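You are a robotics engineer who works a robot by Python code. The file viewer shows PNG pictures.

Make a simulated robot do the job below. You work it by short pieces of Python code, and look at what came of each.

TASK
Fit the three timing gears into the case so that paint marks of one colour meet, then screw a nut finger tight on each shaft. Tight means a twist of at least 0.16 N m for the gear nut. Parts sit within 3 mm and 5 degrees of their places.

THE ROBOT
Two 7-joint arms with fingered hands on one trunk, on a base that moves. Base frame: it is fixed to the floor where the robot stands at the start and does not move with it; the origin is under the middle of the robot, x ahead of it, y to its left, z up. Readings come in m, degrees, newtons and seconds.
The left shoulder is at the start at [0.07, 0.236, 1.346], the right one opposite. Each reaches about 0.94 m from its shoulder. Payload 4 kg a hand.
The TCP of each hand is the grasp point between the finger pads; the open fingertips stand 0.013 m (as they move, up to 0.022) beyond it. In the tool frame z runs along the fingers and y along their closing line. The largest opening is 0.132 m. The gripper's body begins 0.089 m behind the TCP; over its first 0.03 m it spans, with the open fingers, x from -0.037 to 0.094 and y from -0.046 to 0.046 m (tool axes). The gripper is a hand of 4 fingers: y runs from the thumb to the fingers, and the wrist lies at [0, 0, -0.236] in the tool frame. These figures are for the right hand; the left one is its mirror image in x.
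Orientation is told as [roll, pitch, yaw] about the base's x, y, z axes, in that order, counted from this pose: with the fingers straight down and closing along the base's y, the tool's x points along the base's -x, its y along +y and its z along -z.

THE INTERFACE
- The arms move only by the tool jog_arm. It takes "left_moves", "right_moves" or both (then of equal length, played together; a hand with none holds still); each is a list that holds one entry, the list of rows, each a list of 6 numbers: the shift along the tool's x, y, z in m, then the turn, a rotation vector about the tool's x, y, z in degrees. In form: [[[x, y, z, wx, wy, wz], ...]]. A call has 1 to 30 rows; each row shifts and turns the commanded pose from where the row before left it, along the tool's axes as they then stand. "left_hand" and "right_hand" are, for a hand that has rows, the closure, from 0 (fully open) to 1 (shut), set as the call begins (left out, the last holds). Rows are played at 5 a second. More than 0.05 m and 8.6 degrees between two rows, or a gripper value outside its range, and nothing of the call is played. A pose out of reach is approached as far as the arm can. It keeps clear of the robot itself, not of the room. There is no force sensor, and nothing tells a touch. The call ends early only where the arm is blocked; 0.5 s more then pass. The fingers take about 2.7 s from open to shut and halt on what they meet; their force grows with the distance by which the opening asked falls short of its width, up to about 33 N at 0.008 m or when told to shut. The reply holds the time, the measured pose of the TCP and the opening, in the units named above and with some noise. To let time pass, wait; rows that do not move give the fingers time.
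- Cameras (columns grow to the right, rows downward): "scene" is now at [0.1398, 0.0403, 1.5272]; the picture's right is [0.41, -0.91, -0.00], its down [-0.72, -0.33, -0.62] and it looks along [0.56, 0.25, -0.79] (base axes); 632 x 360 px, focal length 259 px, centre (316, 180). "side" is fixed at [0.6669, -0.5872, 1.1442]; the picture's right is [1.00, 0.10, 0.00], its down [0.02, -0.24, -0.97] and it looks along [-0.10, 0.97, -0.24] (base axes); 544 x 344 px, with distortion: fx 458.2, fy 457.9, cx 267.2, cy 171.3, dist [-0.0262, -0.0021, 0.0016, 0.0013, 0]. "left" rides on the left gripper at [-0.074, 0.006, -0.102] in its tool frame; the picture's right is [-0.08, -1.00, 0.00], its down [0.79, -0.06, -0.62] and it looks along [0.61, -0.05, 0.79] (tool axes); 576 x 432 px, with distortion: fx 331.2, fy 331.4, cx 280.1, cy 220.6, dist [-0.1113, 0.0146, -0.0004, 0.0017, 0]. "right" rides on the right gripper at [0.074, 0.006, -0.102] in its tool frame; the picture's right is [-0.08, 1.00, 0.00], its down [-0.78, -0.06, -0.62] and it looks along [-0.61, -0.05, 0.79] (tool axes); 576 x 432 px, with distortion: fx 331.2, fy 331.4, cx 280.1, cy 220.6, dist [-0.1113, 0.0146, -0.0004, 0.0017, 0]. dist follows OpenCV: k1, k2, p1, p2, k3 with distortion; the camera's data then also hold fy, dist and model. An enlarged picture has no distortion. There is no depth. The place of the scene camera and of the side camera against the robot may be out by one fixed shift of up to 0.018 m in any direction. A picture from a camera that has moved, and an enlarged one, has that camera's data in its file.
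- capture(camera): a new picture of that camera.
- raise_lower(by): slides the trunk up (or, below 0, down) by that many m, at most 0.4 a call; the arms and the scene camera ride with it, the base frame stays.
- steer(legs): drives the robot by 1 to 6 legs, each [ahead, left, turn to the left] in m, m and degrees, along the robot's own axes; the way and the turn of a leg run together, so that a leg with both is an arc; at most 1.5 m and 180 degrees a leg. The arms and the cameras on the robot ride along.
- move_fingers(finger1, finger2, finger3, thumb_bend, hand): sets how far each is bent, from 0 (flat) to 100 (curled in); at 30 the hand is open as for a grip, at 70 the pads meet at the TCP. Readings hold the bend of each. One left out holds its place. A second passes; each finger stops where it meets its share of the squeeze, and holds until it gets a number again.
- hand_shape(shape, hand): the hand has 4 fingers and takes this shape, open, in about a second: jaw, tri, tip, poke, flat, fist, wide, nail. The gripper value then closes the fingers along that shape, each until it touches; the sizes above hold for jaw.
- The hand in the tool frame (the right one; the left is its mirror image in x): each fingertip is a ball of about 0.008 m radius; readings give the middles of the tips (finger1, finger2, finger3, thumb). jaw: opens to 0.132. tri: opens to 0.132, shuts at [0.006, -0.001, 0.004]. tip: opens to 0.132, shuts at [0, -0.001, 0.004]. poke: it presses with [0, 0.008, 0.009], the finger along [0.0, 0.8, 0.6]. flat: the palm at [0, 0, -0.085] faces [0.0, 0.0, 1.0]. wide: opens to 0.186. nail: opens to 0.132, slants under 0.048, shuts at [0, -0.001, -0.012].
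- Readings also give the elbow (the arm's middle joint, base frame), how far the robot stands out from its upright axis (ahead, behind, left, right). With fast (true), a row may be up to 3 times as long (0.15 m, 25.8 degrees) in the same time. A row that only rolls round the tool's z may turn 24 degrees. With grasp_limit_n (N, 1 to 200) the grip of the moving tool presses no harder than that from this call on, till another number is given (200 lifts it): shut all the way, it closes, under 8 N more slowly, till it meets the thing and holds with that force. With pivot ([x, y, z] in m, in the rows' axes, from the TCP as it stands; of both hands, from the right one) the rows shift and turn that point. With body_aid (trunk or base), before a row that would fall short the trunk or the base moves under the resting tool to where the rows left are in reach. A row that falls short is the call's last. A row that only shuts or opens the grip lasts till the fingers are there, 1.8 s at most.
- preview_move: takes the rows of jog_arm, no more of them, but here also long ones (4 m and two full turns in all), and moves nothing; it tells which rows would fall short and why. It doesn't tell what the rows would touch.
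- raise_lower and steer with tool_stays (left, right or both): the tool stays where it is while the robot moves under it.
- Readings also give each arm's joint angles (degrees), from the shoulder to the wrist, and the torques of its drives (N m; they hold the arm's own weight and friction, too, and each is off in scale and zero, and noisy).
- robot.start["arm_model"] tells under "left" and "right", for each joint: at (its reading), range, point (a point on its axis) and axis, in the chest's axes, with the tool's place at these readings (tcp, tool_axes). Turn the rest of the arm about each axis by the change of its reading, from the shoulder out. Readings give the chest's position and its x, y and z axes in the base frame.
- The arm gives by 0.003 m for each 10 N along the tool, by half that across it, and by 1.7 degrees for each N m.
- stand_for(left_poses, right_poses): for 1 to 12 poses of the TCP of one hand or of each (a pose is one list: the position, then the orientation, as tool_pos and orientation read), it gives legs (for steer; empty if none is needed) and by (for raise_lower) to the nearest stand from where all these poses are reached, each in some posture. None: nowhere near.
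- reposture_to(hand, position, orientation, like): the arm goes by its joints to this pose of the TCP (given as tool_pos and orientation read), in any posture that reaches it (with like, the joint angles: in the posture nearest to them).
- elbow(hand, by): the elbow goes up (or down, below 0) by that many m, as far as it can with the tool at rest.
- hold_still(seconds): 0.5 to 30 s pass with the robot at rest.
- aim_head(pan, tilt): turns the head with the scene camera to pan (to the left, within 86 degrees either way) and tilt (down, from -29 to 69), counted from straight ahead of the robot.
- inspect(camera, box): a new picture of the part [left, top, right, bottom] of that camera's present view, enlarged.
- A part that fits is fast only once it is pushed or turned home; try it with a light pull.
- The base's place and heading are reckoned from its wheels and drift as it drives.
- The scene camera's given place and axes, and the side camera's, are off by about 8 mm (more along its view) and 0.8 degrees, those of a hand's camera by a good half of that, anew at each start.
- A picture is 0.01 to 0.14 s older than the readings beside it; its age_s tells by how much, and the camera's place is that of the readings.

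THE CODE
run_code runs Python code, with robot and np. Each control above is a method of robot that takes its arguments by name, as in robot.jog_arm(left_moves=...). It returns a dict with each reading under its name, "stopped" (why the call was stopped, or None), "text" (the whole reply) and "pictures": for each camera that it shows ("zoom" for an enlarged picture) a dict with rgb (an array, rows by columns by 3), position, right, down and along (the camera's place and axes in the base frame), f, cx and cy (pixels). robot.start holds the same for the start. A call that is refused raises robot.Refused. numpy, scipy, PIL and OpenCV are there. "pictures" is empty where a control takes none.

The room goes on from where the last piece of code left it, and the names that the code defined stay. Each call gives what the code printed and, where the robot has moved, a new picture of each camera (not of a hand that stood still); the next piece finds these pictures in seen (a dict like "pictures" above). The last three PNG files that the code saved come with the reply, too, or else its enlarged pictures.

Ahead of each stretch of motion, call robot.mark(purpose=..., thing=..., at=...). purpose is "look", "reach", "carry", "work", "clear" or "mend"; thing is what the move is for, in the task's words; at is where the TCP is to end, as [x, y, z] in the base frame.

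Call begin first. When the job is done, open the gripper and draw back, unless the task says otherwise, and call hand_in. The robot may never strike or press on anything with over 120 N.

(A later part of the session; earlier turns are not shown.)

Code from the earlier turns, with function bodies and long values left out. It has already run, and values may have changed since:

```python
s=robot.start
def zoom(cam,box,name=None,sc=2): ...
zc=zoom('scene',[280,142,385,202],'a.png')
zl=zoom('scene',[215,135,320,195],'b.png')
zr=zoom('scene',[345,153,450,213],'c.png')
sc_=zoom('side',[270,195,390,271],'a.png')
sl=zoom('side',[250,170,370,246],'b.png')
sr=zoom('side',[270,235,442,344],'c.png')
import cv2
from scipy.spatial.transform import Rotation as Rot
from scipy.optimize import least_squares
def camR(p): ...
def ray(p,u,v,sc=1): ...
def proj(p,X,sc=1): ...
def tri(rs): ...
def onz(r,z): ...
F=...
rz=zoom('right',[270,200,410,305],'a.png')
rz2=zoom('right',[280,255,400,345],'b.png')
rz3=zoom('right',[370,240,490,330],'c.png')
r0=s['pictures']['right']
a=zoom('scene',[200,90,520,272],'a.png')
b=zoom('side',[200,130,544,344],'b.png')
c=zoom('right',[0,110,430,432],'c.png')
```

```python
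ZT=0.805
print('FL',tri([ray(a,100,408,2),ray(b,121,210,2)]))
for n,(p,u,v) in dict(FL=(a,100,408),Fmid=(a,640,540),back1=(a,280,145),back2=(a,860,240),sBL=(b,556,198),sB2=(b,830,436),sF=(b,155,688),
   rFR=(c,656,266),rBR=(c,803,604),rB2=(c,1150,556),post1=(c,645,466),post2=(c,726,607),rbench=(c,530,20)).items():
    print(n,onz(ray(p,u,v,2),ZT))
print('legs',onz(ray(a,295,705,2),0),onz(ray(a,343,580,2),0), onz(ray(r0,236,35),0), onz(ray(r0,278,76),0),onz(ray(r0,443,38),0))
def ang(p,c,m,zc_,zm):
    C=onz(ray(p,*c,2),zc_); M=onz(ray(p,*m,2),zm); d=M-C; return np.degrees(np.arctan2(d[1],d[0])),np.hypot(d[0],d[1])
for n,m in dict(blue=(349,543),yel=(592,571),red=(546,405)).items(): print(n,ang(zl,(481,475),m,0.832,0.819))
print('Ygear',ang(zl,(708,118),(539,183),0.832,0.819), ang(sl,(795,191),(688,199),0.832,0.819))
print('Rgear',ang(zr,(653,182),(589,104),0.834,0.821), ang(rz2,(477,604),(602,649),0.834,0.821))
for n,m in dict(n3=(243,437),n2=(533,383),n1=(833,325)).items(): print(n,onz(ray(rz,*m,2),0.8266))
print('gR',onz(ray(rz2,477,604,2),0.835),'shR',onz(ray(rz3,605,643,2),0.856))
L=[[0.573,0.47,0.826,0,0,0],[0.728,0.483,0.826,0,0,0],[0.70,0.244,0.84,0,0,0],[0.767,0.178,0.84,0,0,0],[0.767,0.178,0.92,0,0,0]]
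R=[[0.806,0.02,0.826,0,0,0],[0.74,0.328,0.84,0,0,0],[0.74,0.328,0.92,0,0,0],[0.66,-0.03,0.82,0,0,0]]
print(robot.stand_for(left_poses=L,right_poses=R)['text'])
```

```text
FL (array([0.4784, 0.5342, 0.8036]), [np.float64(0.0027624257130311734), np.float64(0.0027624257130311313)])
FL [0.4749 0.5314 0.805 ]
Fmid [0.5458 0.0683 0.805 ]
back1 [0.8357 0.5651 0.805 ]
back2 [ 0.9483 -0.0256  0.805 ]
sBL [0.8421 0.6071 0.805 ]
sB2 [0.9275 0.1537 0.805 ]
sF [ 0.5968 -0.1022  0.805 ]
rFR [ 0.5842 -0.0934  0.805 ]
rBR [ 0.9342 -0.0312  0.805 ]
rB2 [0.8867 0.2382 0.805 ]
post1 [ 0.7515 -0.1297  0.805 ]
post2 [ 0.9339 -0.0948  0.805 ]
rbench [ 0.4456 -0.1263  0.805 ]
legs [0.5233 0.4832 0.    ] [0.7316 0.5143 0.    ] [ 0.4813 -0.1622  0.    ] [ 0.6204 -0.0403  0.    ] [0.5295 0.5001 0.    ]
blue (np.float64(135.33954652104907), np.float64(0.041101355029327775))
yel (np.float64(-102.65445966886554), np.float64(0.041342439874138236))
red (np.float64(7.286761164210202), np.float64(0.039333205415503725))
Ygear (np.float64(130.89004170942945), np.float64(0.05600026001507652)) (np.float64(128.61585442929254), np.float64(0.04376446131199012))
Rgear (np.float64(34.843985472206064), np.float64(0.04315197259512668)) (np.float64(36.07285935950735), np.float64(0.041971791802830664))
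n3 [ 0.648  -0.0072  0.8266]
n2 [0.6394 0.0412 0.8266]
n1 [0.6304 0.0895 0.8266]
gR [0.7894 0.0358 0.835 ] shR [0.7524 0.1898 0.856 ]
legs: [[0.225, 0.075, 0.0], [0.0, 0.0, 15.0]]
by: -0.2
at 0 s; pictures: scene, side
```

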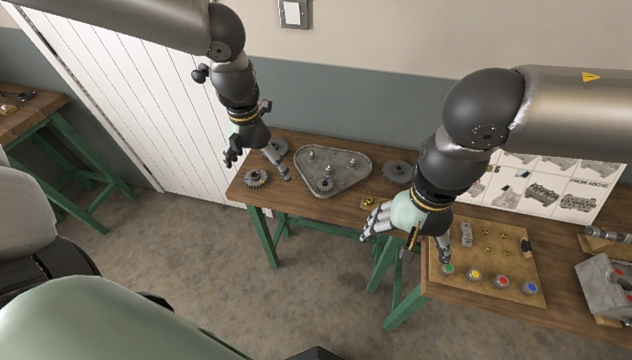

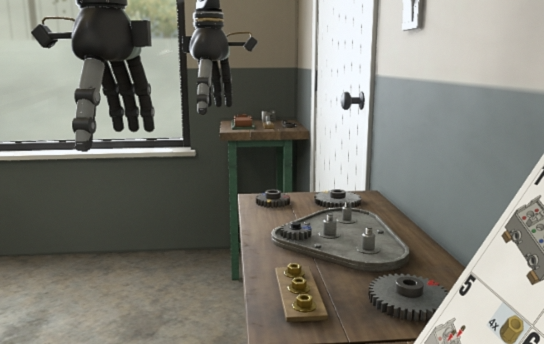

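```python
AM=s['arm_model']
R0=np.diag([-1.,1,-1])
def ori2R(o): return Rot.from_euler('xyz',o,degrees=True).as_matrix()@R0
def R2ori(R): return Rot.from_matrix(R@R0.T).as_euler('xyz',degrees=True)
def fk(h,q):
    m=AM[h]; R=np.eye(3); t=np.zeros(3); pts=[]
    for i in range(7):
        a=np.array(m['axis'][i]);a=a/np.linalg.norm(a);p=np.array(m['point'][i])
        pts.append(R@p+t)
        Ri=Rot.from_rotvec(a*np.radians(q[i]-m['at'][i])).as_matrix()
        t=R@(p-Ri@p)+t; R=R@Ri
    return R@np.array(m['tcp'])+t, R@np.array(m['tool_axes']).T, pts
def ik(h,P,Rt,chest,head,q0,w=0.002):
    Rc=Rot.from_euler('z',head,degrees=True).as_matrix()
    Pc=Rc.T@(np.array(P)-chest); Rtc=Rc.T@Rt
    rg=np.array(AM[h]['range']); q0=np.clip(np.array(q0,float),rg[:,0]+3.1,rg[:,1]-3.1)
    def f(q):
        p,R,_=fk(h,q)
        return np.r_[(p-Pc)*1000,np.degrees(Rot.from_matrix(R@Rtc.T).as_rotvec())*5,(q-q0)*w]
    r=least_squares(f,q0,bounds=(rg[:,0]+3,rg[:,1]-3))
    el=Rc@fk(h,r.x)[2][3]+chest
    return r.x,np.linalg.norm(r.fun[:6]),el
for chest,head in [((0.22,0.19,1.245),10),((0.24,0.21,1.2),10),((0.25,0.21,1.28),10),((0.2,0.2,1.18),10)]:
    chest=np.array(chest); print('chest',chest)
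    for h,seq in [('left',[((0.573,0.47,0.832),10),((0.70,0.244,0.844),64),((0.728,0.483,0.832),10),((0.767,0.178,0.92),16),((0.767,0.178,0.844),16)]),
                  ('right',[((0.80,0.025,0.832),-10),((0.77,0.17,0.92),95),((0.74,0.328,0.844),200),((0.65,0.03,0.83),100),((0.70,0.244,0.86),100),((0.767,0.178,0.86),100)])]:
        q=AM[h]['at']
        for P,yw in seq:
            q,e,el=ik(h,P,ori2R([0,0,yw]),chest,head,q); print(' ',h,P,yw,np.round(q),round(e,2),el)
```

```text
chest [0.22  0.19  1.245]
  left (0.573, 0.47, 0.832) 10 [ -63.  144.   33.  127.  -43.   -4. -102.] 16.15 [0.4775 0.6661 1.3555]
  left (0.7, 0.244, 0.844) 64 [-63. 144.  49. 125. -38.   2. -43.] 175.82 [0.4793 0.661  1.3624]
  left (0.728, 0.483, 0.832) 10 [ -63.  144.   35.  108.  -40.    9. -114.] 69.19 [0.478  0.6652 1.3566]
  left (0.767, 0.178, 0.92) 16 [-63. 144.  59. 120. -42.   7. -89.] 213.56 [0.4794 0.6582 1.3675]
  left (0.767, 0.178, 0.844) 16 [-63. 144.  51. 122. -35.   3. -92.] 240.9 [0.4794 0.6604 1.3633]
  right (0.8, 0.025, 0.832) -10 [  94.   40. -115.   92.  -67.    3.   71.] 0.0 [ 0.6403 -0.1824  1.2527]
  right (0.77, 0.17, 0.92) 95 [ 109.   20. -122.   96.  -64.   16.  -11.] 0.0 [ 0.6585 -0.0713  1.3416]
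  right (0.74, 0.328, 0.844) 200 [ 109.  -13. -141.   79.  -37.   28.  -93.] 0.0 [0.6277 0.1181 1.3335]
  right (0.65, 0.03, 0.83) 100 [ 113.   37. -144.  125.  -47.   -5.  -13.] 0.0 [ 0.6303 -0.1754  1.3363]
  right (0.7, 0.244, 0.86) 100 [ 108.    7. -128.  100.  -53.   12.    1.] 0.0 [0.6604 0.0101 1.3334]
  right (0.767, 0.178, 0.86) 100 [ 109.   14. -134.   94.  -50.   16.  -11.] 0.0 [ 0.6623 -0.035   1.3362]
chest [0.24 0.21 1.2 ]
  left (0.573, 0.47, 0.832) 10 [-63. 144.  43. 132. -53.  -2. -94.] 0.0 [0.4985 0.6827 1.3156]
  left (0.7, 0.244, 0.844) 64 [-63. 144.  56. 127. -44.   4. -38.] 164.45 [0.4995 0.6791 1.3206]
  left (0.728, 0.483, 0.832) 10 [ -63.  144.   43.  110.  -49.   10. -111.] 46.48 [0.4989 0.6826 1.3149]
  left (0.767, 0.178, 0.92) 16 [-63. 144.  66. 122. -46.   9. -85.] 207.36 [0.4991 0.6768 1.3256]
  left (0.767, 0.178, 0.844) 16 [-63. 144.  56. 123. -39.   5. -88.] 229.39 [0.4995 0.6789 1.3211]
  right (0.8, 0.025, 0.832) -10 [  98.   46. -112.  100.  -73.    3.   73.] 0.0 [ 0.6416 -0.1948  1.2264]
  right (0.77, 0.17, 0.92) 95 [ 111.   27. -114.  103.  -72.   16.  -11.] 0.0 [ 0.6689 -0.0876  1.3073]
  right (0.74, 0.328, 0.844) 200 [ 112.   -4. -130.   88.  -48.   23.  -97.] 0.0 [0.6589 0.0935 1.3112]
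  right (0.65, 0.03, 0.83) 100 [ 121.   43. -144.  133.  -52.   -3.  -12.] 0.0 [ 0.6214 -0.1908  1.3174]
  right (0.7, 0.244, 0.86) 100 [ 114.   11. -126.  108.  -54.   13.    4.] 0.0 [0.671  0.0024 1.3248]
  right (0.767, 0.178, 0.86) 100 [ 115.   19. -132.  103.  -53.   16.   -9.] 0.0 [ 0.6692 -0.0459  1.326 ]
chest [0.25 0.21 1.28]
  left (0.573, 0.47, 0.832) 10 [ -63.  144.   26.  131.  -35.   -9. -103.] 41.57 [0.5063 0.6884 1.3882]
  left (0.7, 0.244, 0.844) 64 [-63. 144.  45. 128. -34.  -1. -42.] 195.73 [0.5091 0.6821 1.3957]
  left (0.728, 0.483, 0.832) 10 [ -63.  144.   31.  113.  -35.    4. -112.] 82.92 [0.5073 0.6866 1.39  ]
  left (0.767, 0.178, 0.92) 16 [-63. 144.  56. 124. -39.   4. -87.] 227.36 [0.5095 0.6789 1.4009]
  left (0.767, 0.178, 0.844) 16 [-63. 144.  48. 125. -32.   1. -91.] 258.69 [0.5093 0.6812 1.397 ]
  right (0.8, 0.025, 0.832) -10 [  91.   44. -117.   96.  -64.   -2.   71.] 0.0 [ 0.6586 -0.1847  1.2707]
  right (0.77, 0.17, 0.92) 95 [ 106.   25. -121.  103.  -63.    9.   -9.] 0.0 [ 0.6906 -0.0752  1.3543]
  right (0.74, 0.328, 0.844) 200 [ 105.   -9. -139.   85.  -39.   19.  -93.] 0.0 [0.6702 0.1217 1.3492]
  right (0.65, 0.03, 0.83) 100 [ 107.   41. -144.  127.  -47.  -13.  -16.] 0.0 [ 0.6574 -0.1783  1.3347]
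  right (0.7, 0.244, 0.86) 100 [ 102.   10. -126.  104.  -54.    4.    2.] 0.0 [0.6991 0.0117 1.336 ]
  right (0.767, 0.178, 0.86) 100 [ 104.   18. -132.   99.  -52.    8.  -11.] 0.0 [ 0.6976 -0.0401  1.3427]
chest [0.2  0.2  1.18]
  left (0.573, 0.47, 0.832) 10 [-61. 144.  44. 126. -55.   4. -98.] 0.0 [0.4544 0.6715 1.3058]
  left (0.7, 0.244, 0.844) 64 [-63. 144.  57. 122. -45.   7. -41.] 164.14 [0.4595 0.6686 1.3015]
  left (0.728, 0.483, 0.832) 10 [ -63.  144.   46.  104.  -51.   13. -115.] 54.59 [0.4591 0.6719 1.296 ]
  left (0.767, 0.178, 0.92) 16 [-63. 144.  67. 118. -47.  11. -88.] 211.62 [0.459  0.6666 1.3061]
  left (0.767, 0.178, 0.844) 16 [-63. 144.  58. 119. -40.   7. -90.] 231.16 [0.4595 0.6685 1.3018]
  right (0.8, 0.025, 0.832) -10 [ 100.   41. -113.   90.  -74.    8.   69.] 0.0 [ 0.6154 -0.1778  1.2187]
  right (0.77, 0.17, 0.92) 95 [ 115.   22. -119.   93.  -70.   22.  -16.] 0.0 [ 0.6273 -0.0707  1.306 ]
  right (0.74, 0.328, 0.844) 200 [ 115.   -9. -137.   80.  -43.   32.  -98.] 0.0 [0.6058 0.1048 1.3043]
  right (0.65, 0.03, 0.83) 100 [ 124.   40. -144.  126.  -51.    5.  -14.] 0.0 [ 0.5826 -0.1842  1.3169]
  right (0.7, 0.244, 0.86) 100 [ 116.    9. -128.  101.  -53.   20.   -1.] 0.0 [0.6252 0.004  1.3173]
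  right (0.767, 0.178, 0.86) 100 [ 117.   15. -134.   94.  -52.   23.  -13.] 0.0 [ 0.6267 -0.0345  1.3159]
at 0 s; pictures: none, as the robot has not moved
```

```python
def ikm(h,P,Rt,chest,head,q0):
    Rc=Rot.from_euler('z',head,degrees=True).as_matrix()
    Pc=Rc.T@(np.array(P)-chest); Rtc=Rc.T@Rt
    rg=np.array(AM[h]['range']); mid=rg.mean(1); hw=(rg[:,1]-rg[:,0])/2
    def f(q):
        p,R,_=fk(h,q)
        m=np.maximum(0,30-(hw-np.abs(q-mid)))[:6]
        return np.r_[(p-Pc)*1000,np.degrees(Rot.from_matrix(R@Rtc.T).as_rotvec())*5,m**2*0.002,(q-q0)*0.0005]
    r=least_squares(f,q0,max_nfev=40)
    q=r.x; return q,np.linalg.norm(r.fun[:6]),(hw-np.abs(q-mid))[:6].min(),Rc@fk(h,q)[2][3]+chest
import time
t0=time.time()
for chest,head in [((0.22,0.28,1.245),10),((0.2,0.3,1.245),10),((0.2,0.3,1.2),10),((0.2,0.25,1.245),20),((0.21,0.27,1.29),15)]:
    chest=np.array(chest); print('chest',chest,head)
    q=np.array(AM['right']['at'])
    for P,yw in [((0.573,0.47,0.832),100),((0.70,0.244,0.844),154),((0.728,0.483,0.832),150),((0.767,0.178,0.844),156),((0.80,0.025,0.832),-10),((0.74,0.328,0.844),200),((0.65,-0.01,0.83),100)]:
        q,e,m,el=ikm('right',P,ori2R([0,0,yw]),chest,head,q); print(' ',P,yw,np.round(q),round(e,2),round(m),el)
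print(time.time()-t0)
```

```text
chest [0.22  0.28  1.245] 10
  (0.573, 0.47, 0.832) 100 [  94.  -12. -112.   91.  -67.    3.   13.] 0.02 11 [0.6359 0.2168 1.2554]
  (0.7, 0.244, 0.844) 154 [ 102.   24. -123.  108.  -60.    2.  -63.] 0.0 24 [0.6657 0.     1.2969]
  (0.728, 0.483, 0.832) 150 [  92.  -15. -117.   58.  -67.   16.  -64.] 0.03 8 [0.6279 0.2317 1.2409]
  (0.767, 0.178, 0.844) 156 [ 101.   32. -124.   99.  -61.    6.  -80.] 0.0 23 [ 0.6553 -0.0471  1.2893]
  (0.8, 0.025, 0.832) -10 [ 100.   50. -125.   93.  -63.    5.   63.] 0.0 21 [ 0.6093 -0.1435  1.2705]
  (0.74, 0.328, 0.844) 200 [ 100.   10. -122.   90.  -59.   10.  250.] 0.0 25 [0.67   0.0864 1.2919]
  (0.65, -0.01, 0.83) 100 [ 102.   71. -126.  123.  -67.  -10.  319.] 0.0 17 [ 0.5189 -0.2323  1.2568]
chest [0.2   0.3   1.245] 10
  (0.573, 0.47, 0.832) 100 [  95.   -9. -114.   93.  -65.    4.   12.] 0.01 14 [0.6245 0.2177 1.2637]
  (0.7, 0.244, 0.844) 154 [ 102.   27. -123.  106.  -61.    3.  -67.] 0.0 23 [0.6427 0.0029 1.2947]
  (0.728, 0.483, 0.832) 150 [  92.  -13. -119.   58.  -66.   17.  -66.] 0.02 10 [0.6155 0.2379 1.2447]
  (0.767, 0.178, 0.844) 156 [ 101.   33. -124.   95.  -62.    7.  -85.] 0.0 22 [ 0.6326 -0.0363  1.2868]
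  (0.8, 0.025, 0.832) -10 [  99.   49. -125.   87.  -63.    7.   58.] 0.0 21 [ 0.5904 -0.1223  1.2682]
  (0.74, 0.328, 0.844) 200 [ 100.   12. -123.   88.  -60.   11.  246.] 0.0 24 [0.6513 0.0912 1.2897]
  (0.65, -0.01, 0.83) 100 [ 103.   72. -126.  119.  -67.   -8.  314.] 0.0 17 [ 0.494  -0.2156  1.2569]
chest [0.2 0.3 1.2] 10
  (0.573, 0.47, 0.832) 100 [ 102.   -8. -113.   97.  -64.    9.   15.] 0.01 15 [0.6206 0.2144 1.2616]
  (0.7, 0.244, 0.844) 154 [ 109.   27. -124.  109.  -61.    8.  -65.] 0.0 23 [ 0.6341 -0.0003  1.2875]
  (0.728, 0.483, 0.832) 150 [  99.  -12. -120.   63.  -65.   22.  -62.] 0.02 11 [0.6155 0.233  1.2388]
  (0.767, 0.178, 0.844) 156 [ 108.   34. -125.   98.  -63.   11.  -83.] 0.0 21 [ 0.6253 -0.0395  1.2759]
  (0.8, 0.025, 0.832) -10 [ 107.   50. -127.   91.  -66.   11.   59.] 0.0 18 [ 0.5836 -0.1264  1.2523]
  (0.74, 0.328, 0.844) 200 [ 106.   12. -123.   91.  -60.   15.  248.] 0.0 24 [0.6445 0.0876 1.2819]
  (0.65, -0.01, 0.83) 100 [ 114.   73. -130.  122.  -72.   -3.  317.] 0.01 12 [ 0.4843 -0.22    1.2328]
chest [0.2   0.25  1.245] 20
  (0.573, 0.47, 0.832) 100 [  96.   -6. -116.   92.  -63.    6.   18.] 0.0 17 [0.6427 0.2253 1.2711]
  (0.7, 0.244, 0.844) 154 [ 102.   33. -124.  110.  -61.    1.  -60.] 0.0 23 [ 0.684  -0.0036  1.2931]
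  (0.728, 0.483, 0.832) 150 [  94.   -7. -122.   61.  -63.   18.  -58.] 0.01 16 [0.6405 0.2306 1.2536]
  (0.767, 0.178, 0.844) 156 [ 102.   42. -125.  102.  -63.    4.  -78.] 0.0 21 [ 0.6725 -0.0562  1.2858]
  (0.8, 0.025, 0.832) -10 [ 101.   61. -125.   97.  -65.    3.   65.] 0.0 19 [ 0.6216 -0.1588  1.2657]
  (0.74, 0.328, 0.844) 200 [ 100.   19. -123.   92.  -60.    9.  253.] 0.0 24 [0.6869 0.0819 1.2904]
  (0.65, -0.01, 0.83) 100 [ 103.   82. -126.  126.  -70.  -12.  322.] 0.01 14 [ 0.5301 -0.2446  1.2432]
chest [0.21 0.27 1.29] 15
  (0.573, 0.47, 0.832) 100 [  88.   -9. -115.   88.  -65.   -1.   12.] 0.01 14 [0.6405 0.2236 1.2658]
  (0.7, 0.244, 0.844) 154 [  95.   29. -122.  105.  -60.   -3.  -65.] 0.0 24 [0.6787 0.0018 1.301 ]
  (0.728, 0.483, 0.832) 150 [  86.  -11. -118.   55.  -65.   12.  -65.] 0.02 12 [0.6317 0.2368 1.2538]
  (0.767, 0.178, 0.844) 156 [  95.   37. -123.   97.  -60.    1.  -82.] 0.0 24 [ 0.6673 -0.0464  1.2978]
  (0.8, 0.025, 0.832) -10 [  93.   55. -122.   91.  -60.    1.   61.] 0.0 24 [ 0.6199 -0.1427  1.2848]
  (0.74, 0.328, 0.844) 200 [  94.   14. -122.   87.  -59.    5.  248.] 0.0 25 [0.6819 0.0886 1.2982]
  (0.65, -0.01, 0.83) 100 [  91.   75. -122.  120.  -62.  -15.  316.] 0.0 22 [ 0.5317 -0.2295  1.2759]
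4.3415491580963135
at 0 s; pictures: none, as the robot has not moved
```

```python
for chest,head in [((0.205,0.26,1.345),18),((0.238,0.2255,1.345),18),((0.205,0.26,1.28),18)]:
    chest=np.array(chest); print('chest',chest,head)
    q=np.array(AM['right']['at'])
    for P,yw in [((0.573,0.47,0.832),100),((0.70,0.244,0.844),154),((0.728,0.483,0.832),150),((0.767,0.178,0.844),156),((0.80,0.025,0.832),-10),((0.74,0.328,0.844),100),((0.65,-0.01,0.83),100)]:
        q,e,m,el=ikm('right',P,ori2R([0,0,yw]),chest,head,q); print(' ',P,yw,np.round(q),round(e,2),round(m),el)
print(onz(ray(s['pictures']['left'],252,262),0.1))
a=zoom('side',[20,0,280,165],'a.png'); b=zoom('right',[400,80,576,212],'b.png'); c=zoom('right',[20,170,180,290],'c.png')
```

```text
chest [0.205 0.26  1.345] 18
  (0.573, 0.47, 0.832) 100 [  80.   -7. -116.   80.  -64.   -6.    7.] 0.01 16 [0.6355 0.2253 1.2709]
  (0.7, 0.244, 0.844) 154 [  86.   30. -121.  100.  -58.   -8.  -68.] 0.0 26 [0.684  0.0063 1.3086]
  (0.728, 0.483, 0.832) 150 [  78.  -12. -117.   44.  -64.    8.  -72.] 0.02 11 [0.6189 0.2472 1.2613]
  (0.767, 0.178, 0.844) 156 [  86.   38. -120.   91.  -58.   -4.  -85.] 0.0 26 [ 0.6742 -0.0405  1.3103]
  (0.8, 0.025, 0.832) -10 [  83.   55. -118.   86.  -56.   -2.   59.] 0.0 28 [ 0.6302 -0.1353  1.3044]
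  (0.74, 0.328, 0.844) 100 [  86.   16. -121.   82.  -58.    1.  -15.] 0.0 26 [0.6849 0.094  1.3065]
  (0.65, -0.01, 0.83) 100 [  78.   74. -118.  115.  -54.  -18.  -47.] 0.0 29 [ 0.551  -0.2206  1.3054]
chest [0.238  0.2255 1.345 ] 18
  (0.573, 0.47, 0.832) 100 [  76.  -13. -113.   75.  -68.   -8.    7.] 0.02 10 [0.6444 0.2201 1.2543]
  (0.7, 0.244, 0.844) 154 [  86.   25. -121.  102.  -58.  -10.  -61.] 0.0 26 [0.7199 0.0058 1.3074]
  (0.728, 0.483, 0.832) 150 [  76.  -17. -115.   40.  -67.    6.  -71.] 0.06 6 [0.6281 0.2402 1.2536]
  (0.767, 0.178, 0.844) 156 [  86.   35. -120.   96.  -58.   -6.  -78.] 0.0 26 [ 0.7126 -0.0533  1.3097]
  (0.8, 0.025, 0.832) -10 [  83.   55. -119.   94.  -56.   -6.   67.] 0.0 28 [ 0.6659 -0.1657  1.3044]
  (0.74, 0.328, 0.844) 100 [  86.   11. -121.   83.  -58.   -0.   -9.] 0.0 26 [0.7132 0.0892 1.3064]
  (0.65, -0.01, 0.83) 100 [  72.   72. -113.  120.  -57.  -24.  -39.] 0.0 24 [ 0.5923 -0.2462  1.2917]
chest [0.205 0.26  1.28 ] 18
  (0.573, 0.47, 0.832) 100 [  90.   -7. -116.   89.  -64.    1.   14.] 0.01 16 [0.6439 0.2264 1.2703]
  (0.7, 0.244, 0.844) 154 [  96.   31. -123.  107.  -60.   -3.  -63.] 0.0 24 [0.6845 0.0002 1.299 ]
  (0.728, 0.483, 0.832) 150 [  89.   -9. -120.   57.  -64.   14.  -62.] 0.01 14 [0.6382 0.2349 1.257 ]
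  (0.767, 0.178, 0.844) 156 [  96.   40. -123.   99.  -61.    1.  -80.] 0.0 23 [ 0.6728 -0.0504  1.295 ]
  (0.8, 0.025, 0.832) -10 [  95.   58. -123.   93.  -61.    1.   63.] 0.0 23 [ 0.6233 -0.1495  1.2806]
  (0.74, 0.328, 0.844) 100 [  95.   17. -122.   89.  -60.    6.  -10.] 0.0 24 [0.6874 0.0863 1.2968]
  (0.65, -0.01, 0.83) 100 [  93.   79. -123.  122.  -64.  -15.  -42.] 0.0 20 [ 0.5344 -0.2351  1.2686]
[-0.5355  0.3936  0.1   ]
at 0 s; pictures: a.png, b.png, c.png
```

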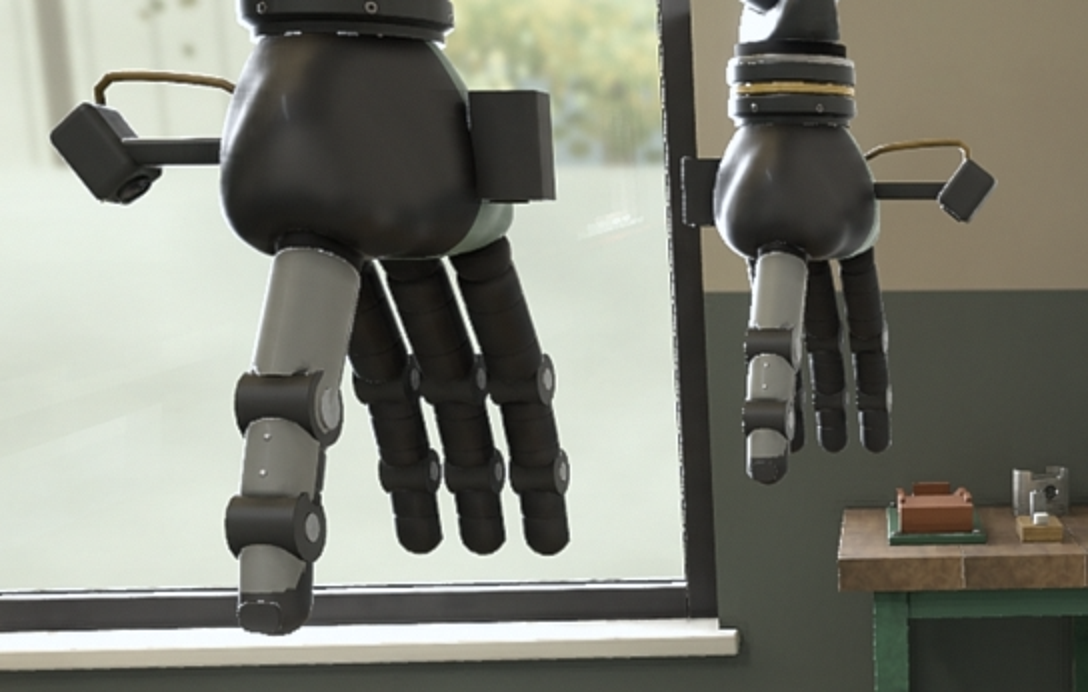

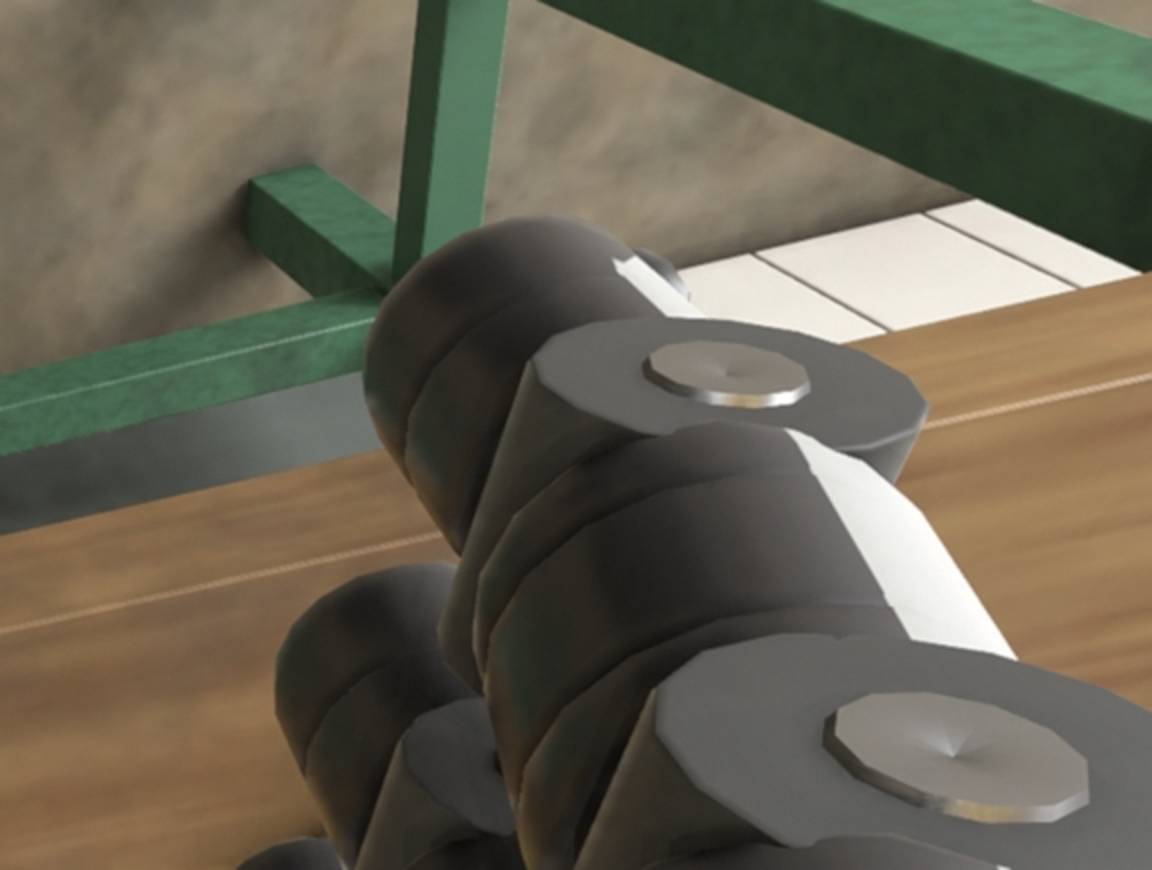

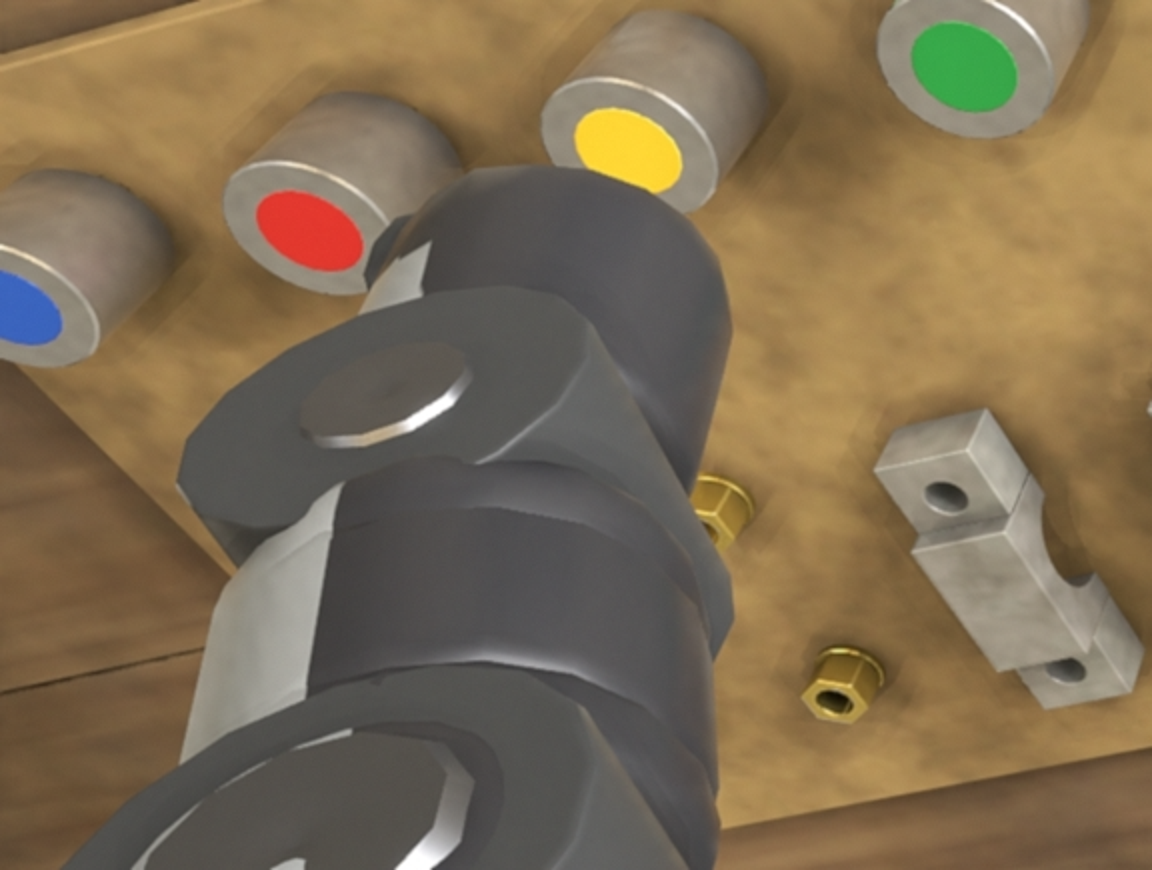

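```python
side_tips0=a
def show(r,keys=('time','stopped','right_tool_pos','right_orientation','right_gripper_width','right_bend','right_fingertips','right_joint angles','right_joint torques','chest position','robot x, y, heading')):
    for k in keys:
        if k in r: print(k,r[k])
robot.mark(purpose='reach',thing='timing gear with three paint marks',at=[0.58,0.39,1.05])
th=20; v=Rot.from_euler('z',-th/2,degrees=True).apply([0.19,0.27,0])
r=robot.steer(legs=[[float(v[0]),float(v[1]),th]]); show(r)
r=robot.aim_head(pan=-22,tilt=58); print(r['text'])
```

```text
time 2.8
stopped None
right_tool_pos [0.5735, 0.3973, 1.0514]
right_orientation [-0.1, 0.2, 20.6]
right_gripper_width 0.1319
right_bend [30.0, 30.0, 30.0, 30.0]
right_fingertips [[0.0228, 0.0742, 0.0045], [0.0, 0.0738, 0.005], [-0.0233, 0.0736, 0.0047], [0.0001, -0.075, 0.0044]]
right_joint angles [102.0, 15.2, -99.2, 115.5, -79.7, 7.9, 100.1]
right_joint torques [18.96, 2.83, 9.07, -0.7, -0.07, 0.11, -0.09]
chest position [0.1888, 0.2706, 1.3454]
robot x, y, heading [0.1819, 0.2679, 20.7]
time: 4.3
left_tool_pos: [0.4937, 0.7546, 1.0524]
left_orientation: [-0.2, 0.1, 20.7]
left_gripper_width: 0.1317
left_shape: jaw
left_bend: [30.0, 30.0, 30.0, 30.0]
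left_fingertips: [[-0.0235, 0.0734, 0.0051], [0.0, 0.0742, 0.0053], [0.0233, 0.0739, 0.0057], [0.0007, -0.0753, 0.0041]]
left_joint angles: [-42.0, 130.5, 27.3, 117.7, -57.1, 15.7, -123.7]
left_joint torques: [10.86, 11.11, 5.22, -3.25, -0.03, -0.02, -0.05]
left_elbow: [0.2454, 0.8145, 1.5036]
right_tool_pos: [0.5736, 0.3968, 1.0515]
right_orientation: [0.0, 0.2, 20.6]
right_gripper_width: 0.1319
right_shape: jaw
right_bend: [30.0, 30.0, 30.0, 30.0]
right_fingertips: [[0.0228, 0.0742, 0.0045], [0.0, 0.0738, 0.005], [-0.0233, 0.0736, 0.0047], [0.0001, -0.075, 0.0044]]
right_joint angles: [102.0, 15.2, -99.2, 115.5, -79.7, 7.9, 100.1]
right_joint torques: [18.33, 2.54, 8.75, -0.73, -0.06, 0.19, -0.14]
right_elbow: [0.6676, 0.1318, 1.4123]
trunk travel left (down, up): [-0.825, 0.115]
robot x, y, heading: [0.1819, 0.2678, 20.6]
stands out: [0.561, 0.288, 0.577, 0.36]
chest position: [0.1884, 0.2693, 1.3454]
chest axes: [[0.9358, 0.3525, -0.0034], [-0.3525, 0.9358, -0.0012], [0.0028, 0.0023, 1.0]]
head pan, tilt: [-22.0, 58.0]
at 4 s; pictures: scene, right, left, side
```

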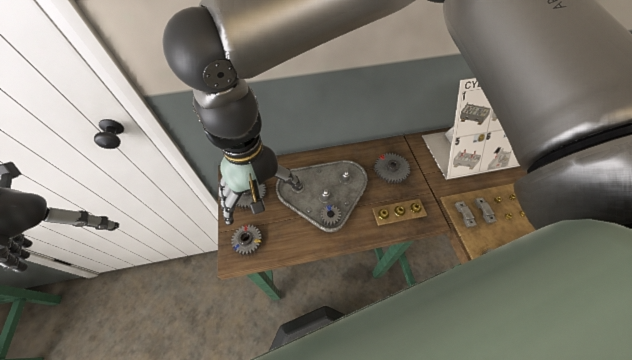

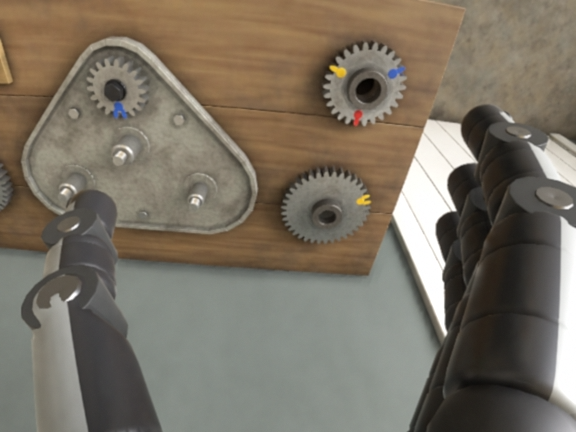

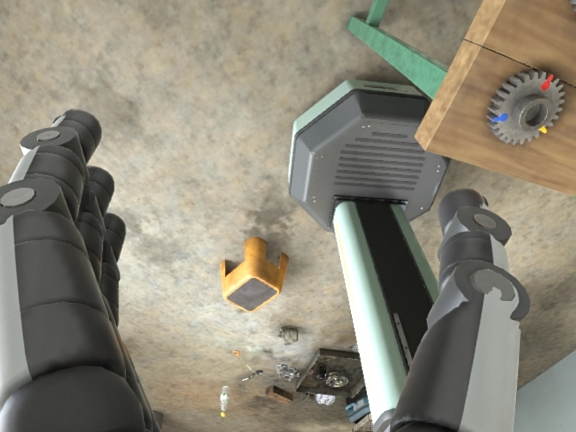

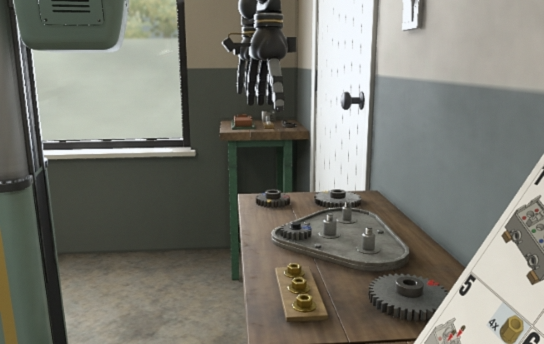

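```python
st1=r
Z={}
Z['r1a']=zoom('right',[50,50,230,230],'a.png')
Z['r1b']=zoom('right',[305,35,425,130],'b.png')
Z['r1c']=zoom('right',[265,160,385,250],'c.png')
for k in Z: print(k,{a:(b if a!='rgb' else b.shape) for a,b in Z[k].items()})
```

```text
r1a {'position': array([0.5035, 0.3766, 1.1532]), 'right': array([-0.2799,  0.9601, -0.0015]), 'down': array([0.7576, 0.2219, 0.6139]), 'along': array([ 0.5896,  0.1707, -0.7894]), 'f': 729.8, 'cx': 622.9, 'cy': 412.9, 'age_s': 0.047, 'rgb': (435, 576, 3)}
r1b {'position': array([0.5035, 0.3766, 1.1532]), 'right': array([-0.2799,  0.9601, -0.0015]), 'down': array([0.7576, 0.2219, 0.6139]), 'along': array([ 0.5896,  0.1707, -0.7894]), 'f': 1371.1, 'cx': -81.2, 'cy': 813.2, 'age_s': 0.047, 'rgb': (435, 576, 3)}
r1c {'position': array([0.5035, 0.3766, 1.1532]), 'right': array([-0.2799,  0.9601, -0.0015]), 'down': array([0.7576, 0.2219, 0.6139]), 'along': array([ 0.5896,  0.1707, -0.7894]), 'f': 1571.3, 'cx': 71.7, 'cy': 292.7, 'age_s': 0.047, 'rgb': (435, 576, 3)}
at 4 s; pictures: a.png, b.png, c.png
```

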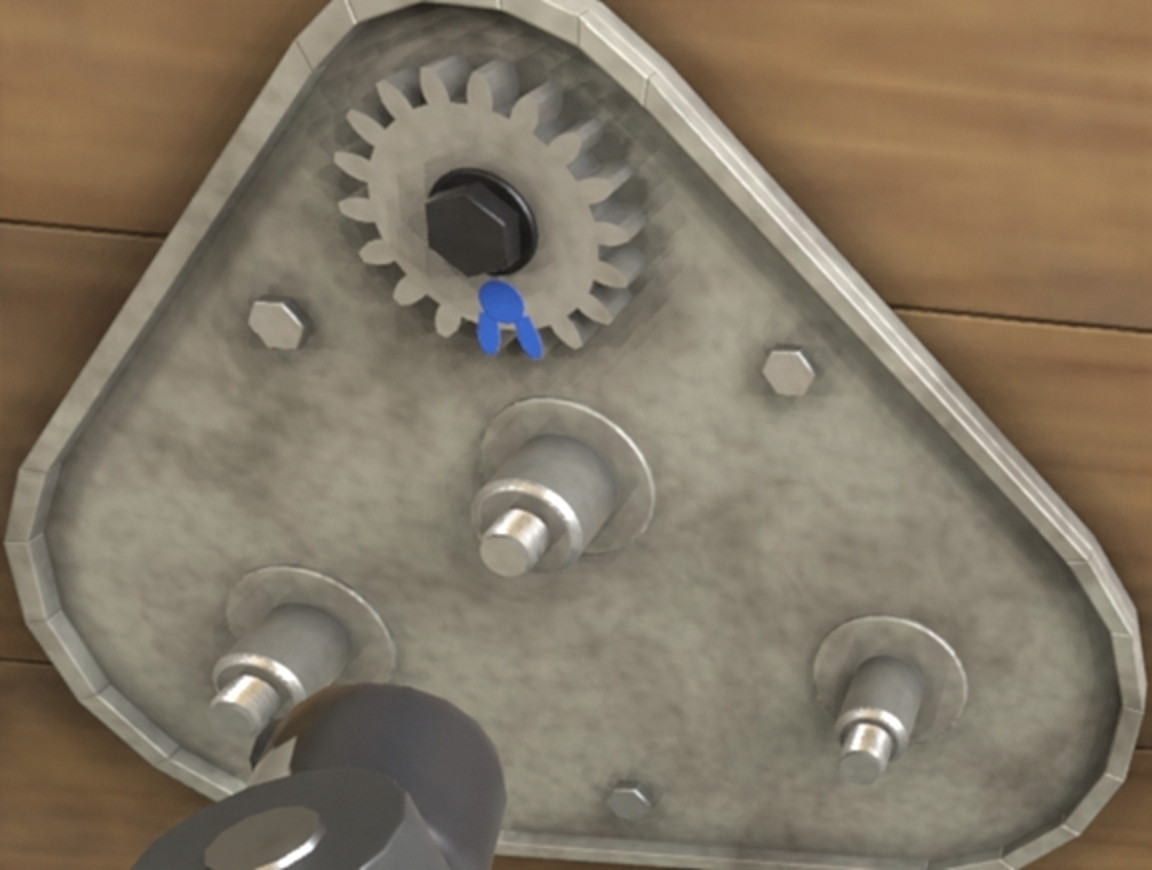

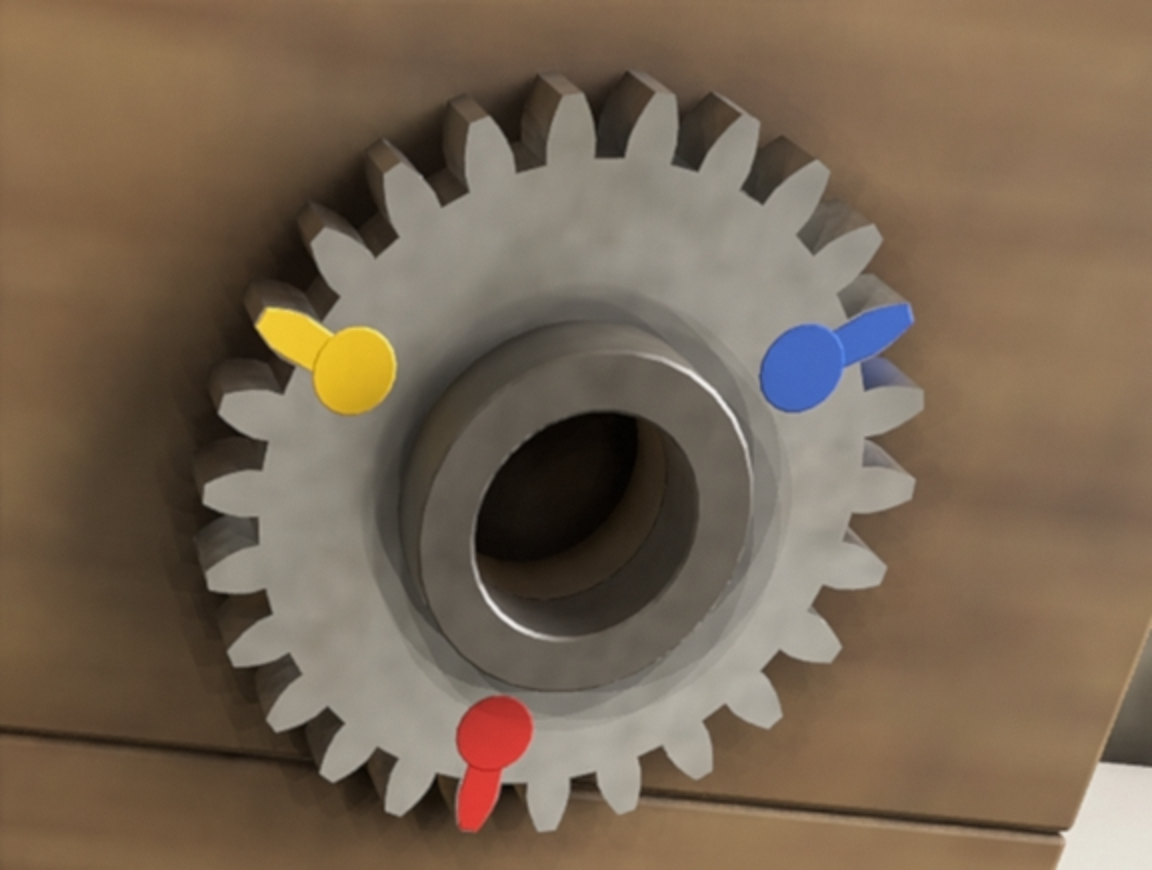

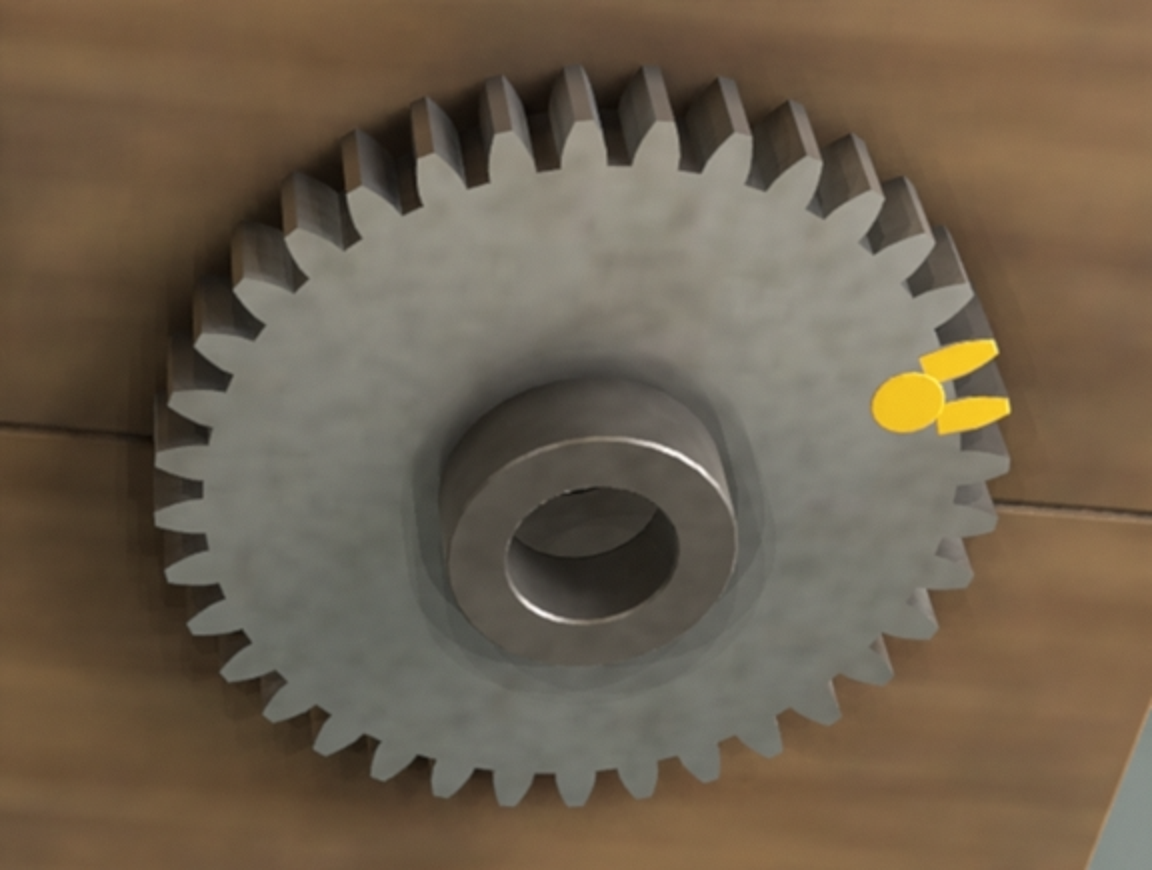

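```python
Z['s1a']=zoom('scene',[265,160,390,232],'a.png')
Z['s1b']=zoom('scene',[195,197,300,257],'b.png')
Z['s1c']=zoom('scene',[335,148,475,228],'c.png')
for k in Z: print(k,{a:(b if a!='rgb' else b.shape) for a,b in Z[k].items()})
```

```text
r1a {'position': array([0.5035, 0.3766, 1.1532]), 'right': array([-0.2799,  0.9601, -0.0015]), 'down': array([0.7576, 0.2219, 0.6139]), 'along': array([ 0.5896,  0.1707, -0.7894]), 'f': 729.8, 'cx': 622.9, 'cy': 412.9, 'age_s': 0.047, 'rgb': (435, 576, 3)}
r1b {'position': array([0.5035, 0.3766, 1.1532]), 'right': array([-0.2799,  0.9601, -0.0015]), 'down': array([0.7576, 0.2219, 0.6139]), 'along': array([ 0.5896,  0.1707, -0.7894]), 'f': 1371.1, 'cx': -81.2, 'cy': 813.2, 'age_s': 0.047, 'rgb': (435, 576, 3)}
r1c {'position': array([0.5035, 0.3766, 1.1532]), 'right': array([-0.2799,  0.9601, -0.0015]), 'down': array([0.7576, 0.2219, 0.6139]), 'along': array([ 0.5896,  0.1707, -0.7894]), 'f': 1571.3, 'cx': 71.7, 'cy': 292.7, 'age_s': 0.047, 'rgb': (435, 576, 3)}
s1a {'position': array([0.3198, 0.2858, 1.5177]), 'right': array([-0.0239, -0.9997,  0.0024]), 'down': array([-0.8496,  0.0191, -0.527 ]), 'along': array([ 0.5268, -0.0146, -0.8499]), 'f': 1296.8, 'cx': 258.5, 'cy': 100.0, 'age_s': 0.029, 'rgb': (360, 632, 3)}
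s1b {'position': array([0.3198, 0.2858, 1.5177]), 'right': array([-0.0239, -0.9997,  0.0024]), 'down': array([-0.8496,  0.0191, -0.527 ]), 'along': array([ 0.5268, -0.0146, -0.8499]), 'f': 1556.2, 'cx': 727.0, 'cy': -102.0, 'age_s': 0.029, 'rgb': (360, 632, 3)}
s1c {'position': array([0.3198, 0.2858, 1.5177]), 'right': array([-0.0239, -0.9997,  0.0024]), 'down': array([-0.8496,  0.0191, -0.527 ]), 'along': array([ 0.5268, -0.0146, -0.8499]), 'f': 1167.1, 'cx': -84.5, 'cy': 144.0, 'age_s': 0.029, 'rgb': (360, 632, 3)}
at 4 s; pictures: a.png, b.png, c.png
```

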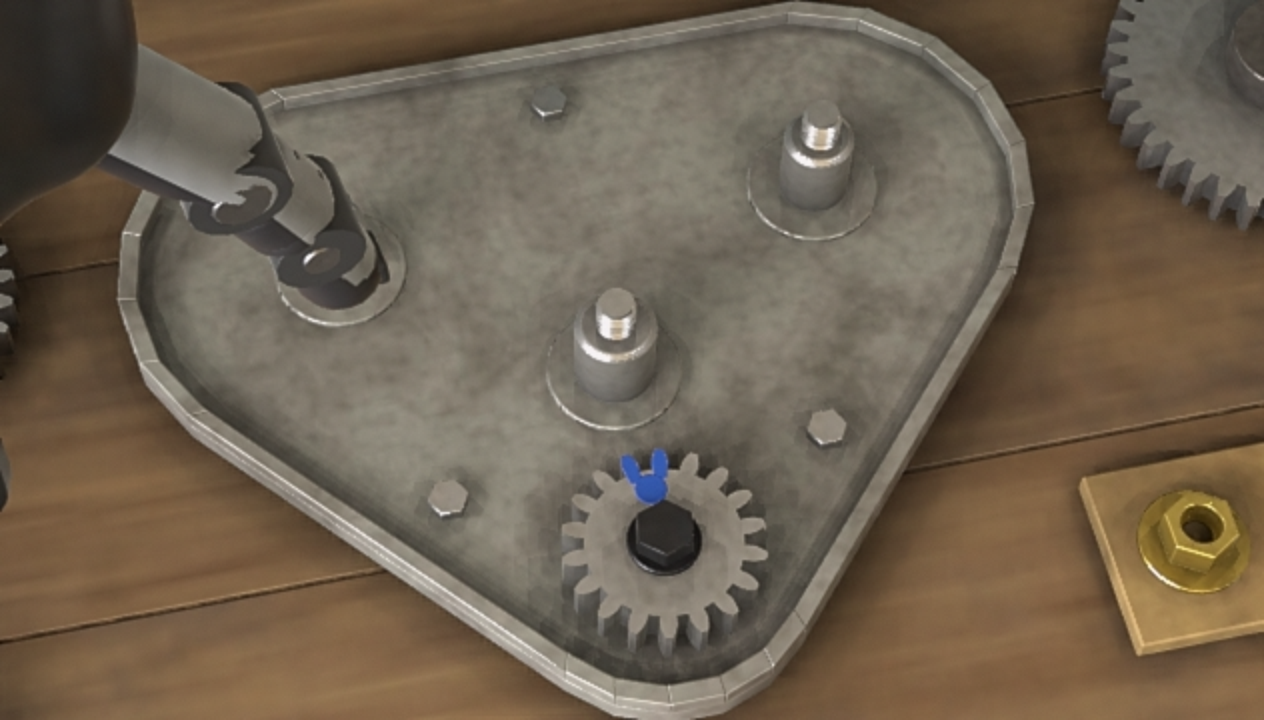

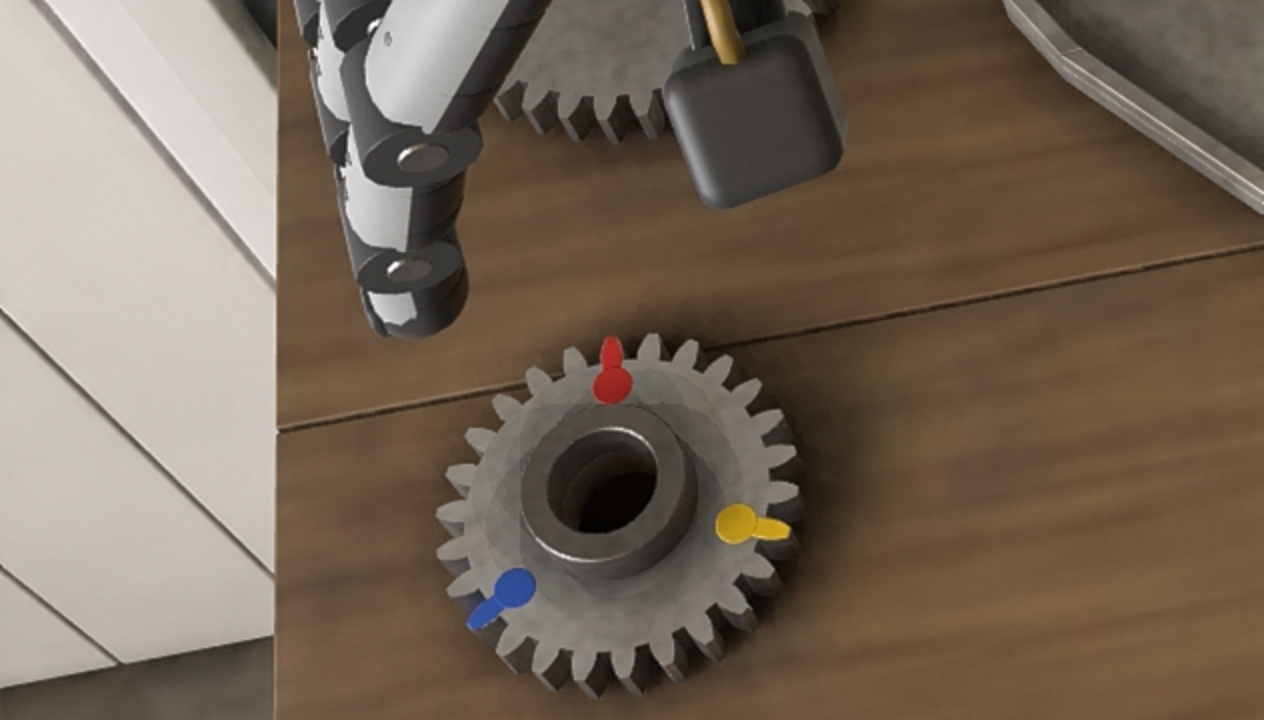

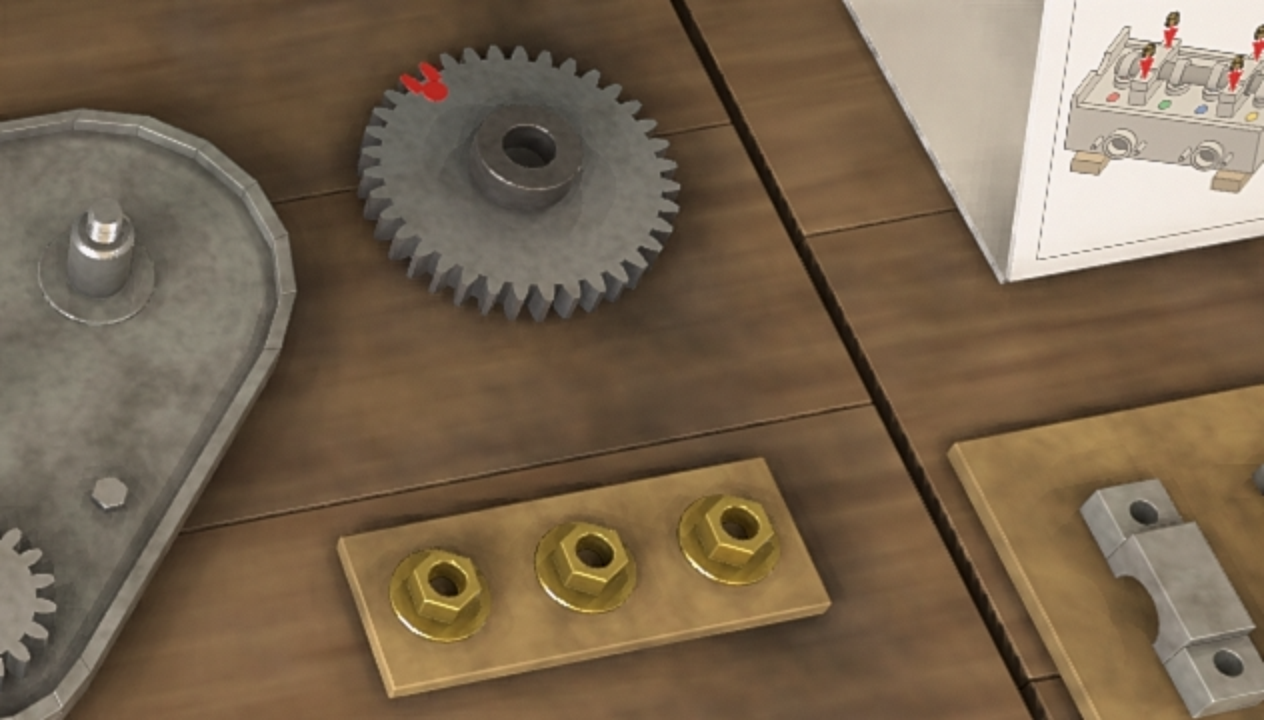

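```python
Z['d1t']=zoom('side',[215,60,310,120],'a.png')
Z['s1t']=zoom('scene',[205,168,310,228],'b.png')
Z['l1']=zoom('left',[470,55,576,155],'c.png')
```

```text
at 4 s; pictures: a.png, b.png, c.png
```

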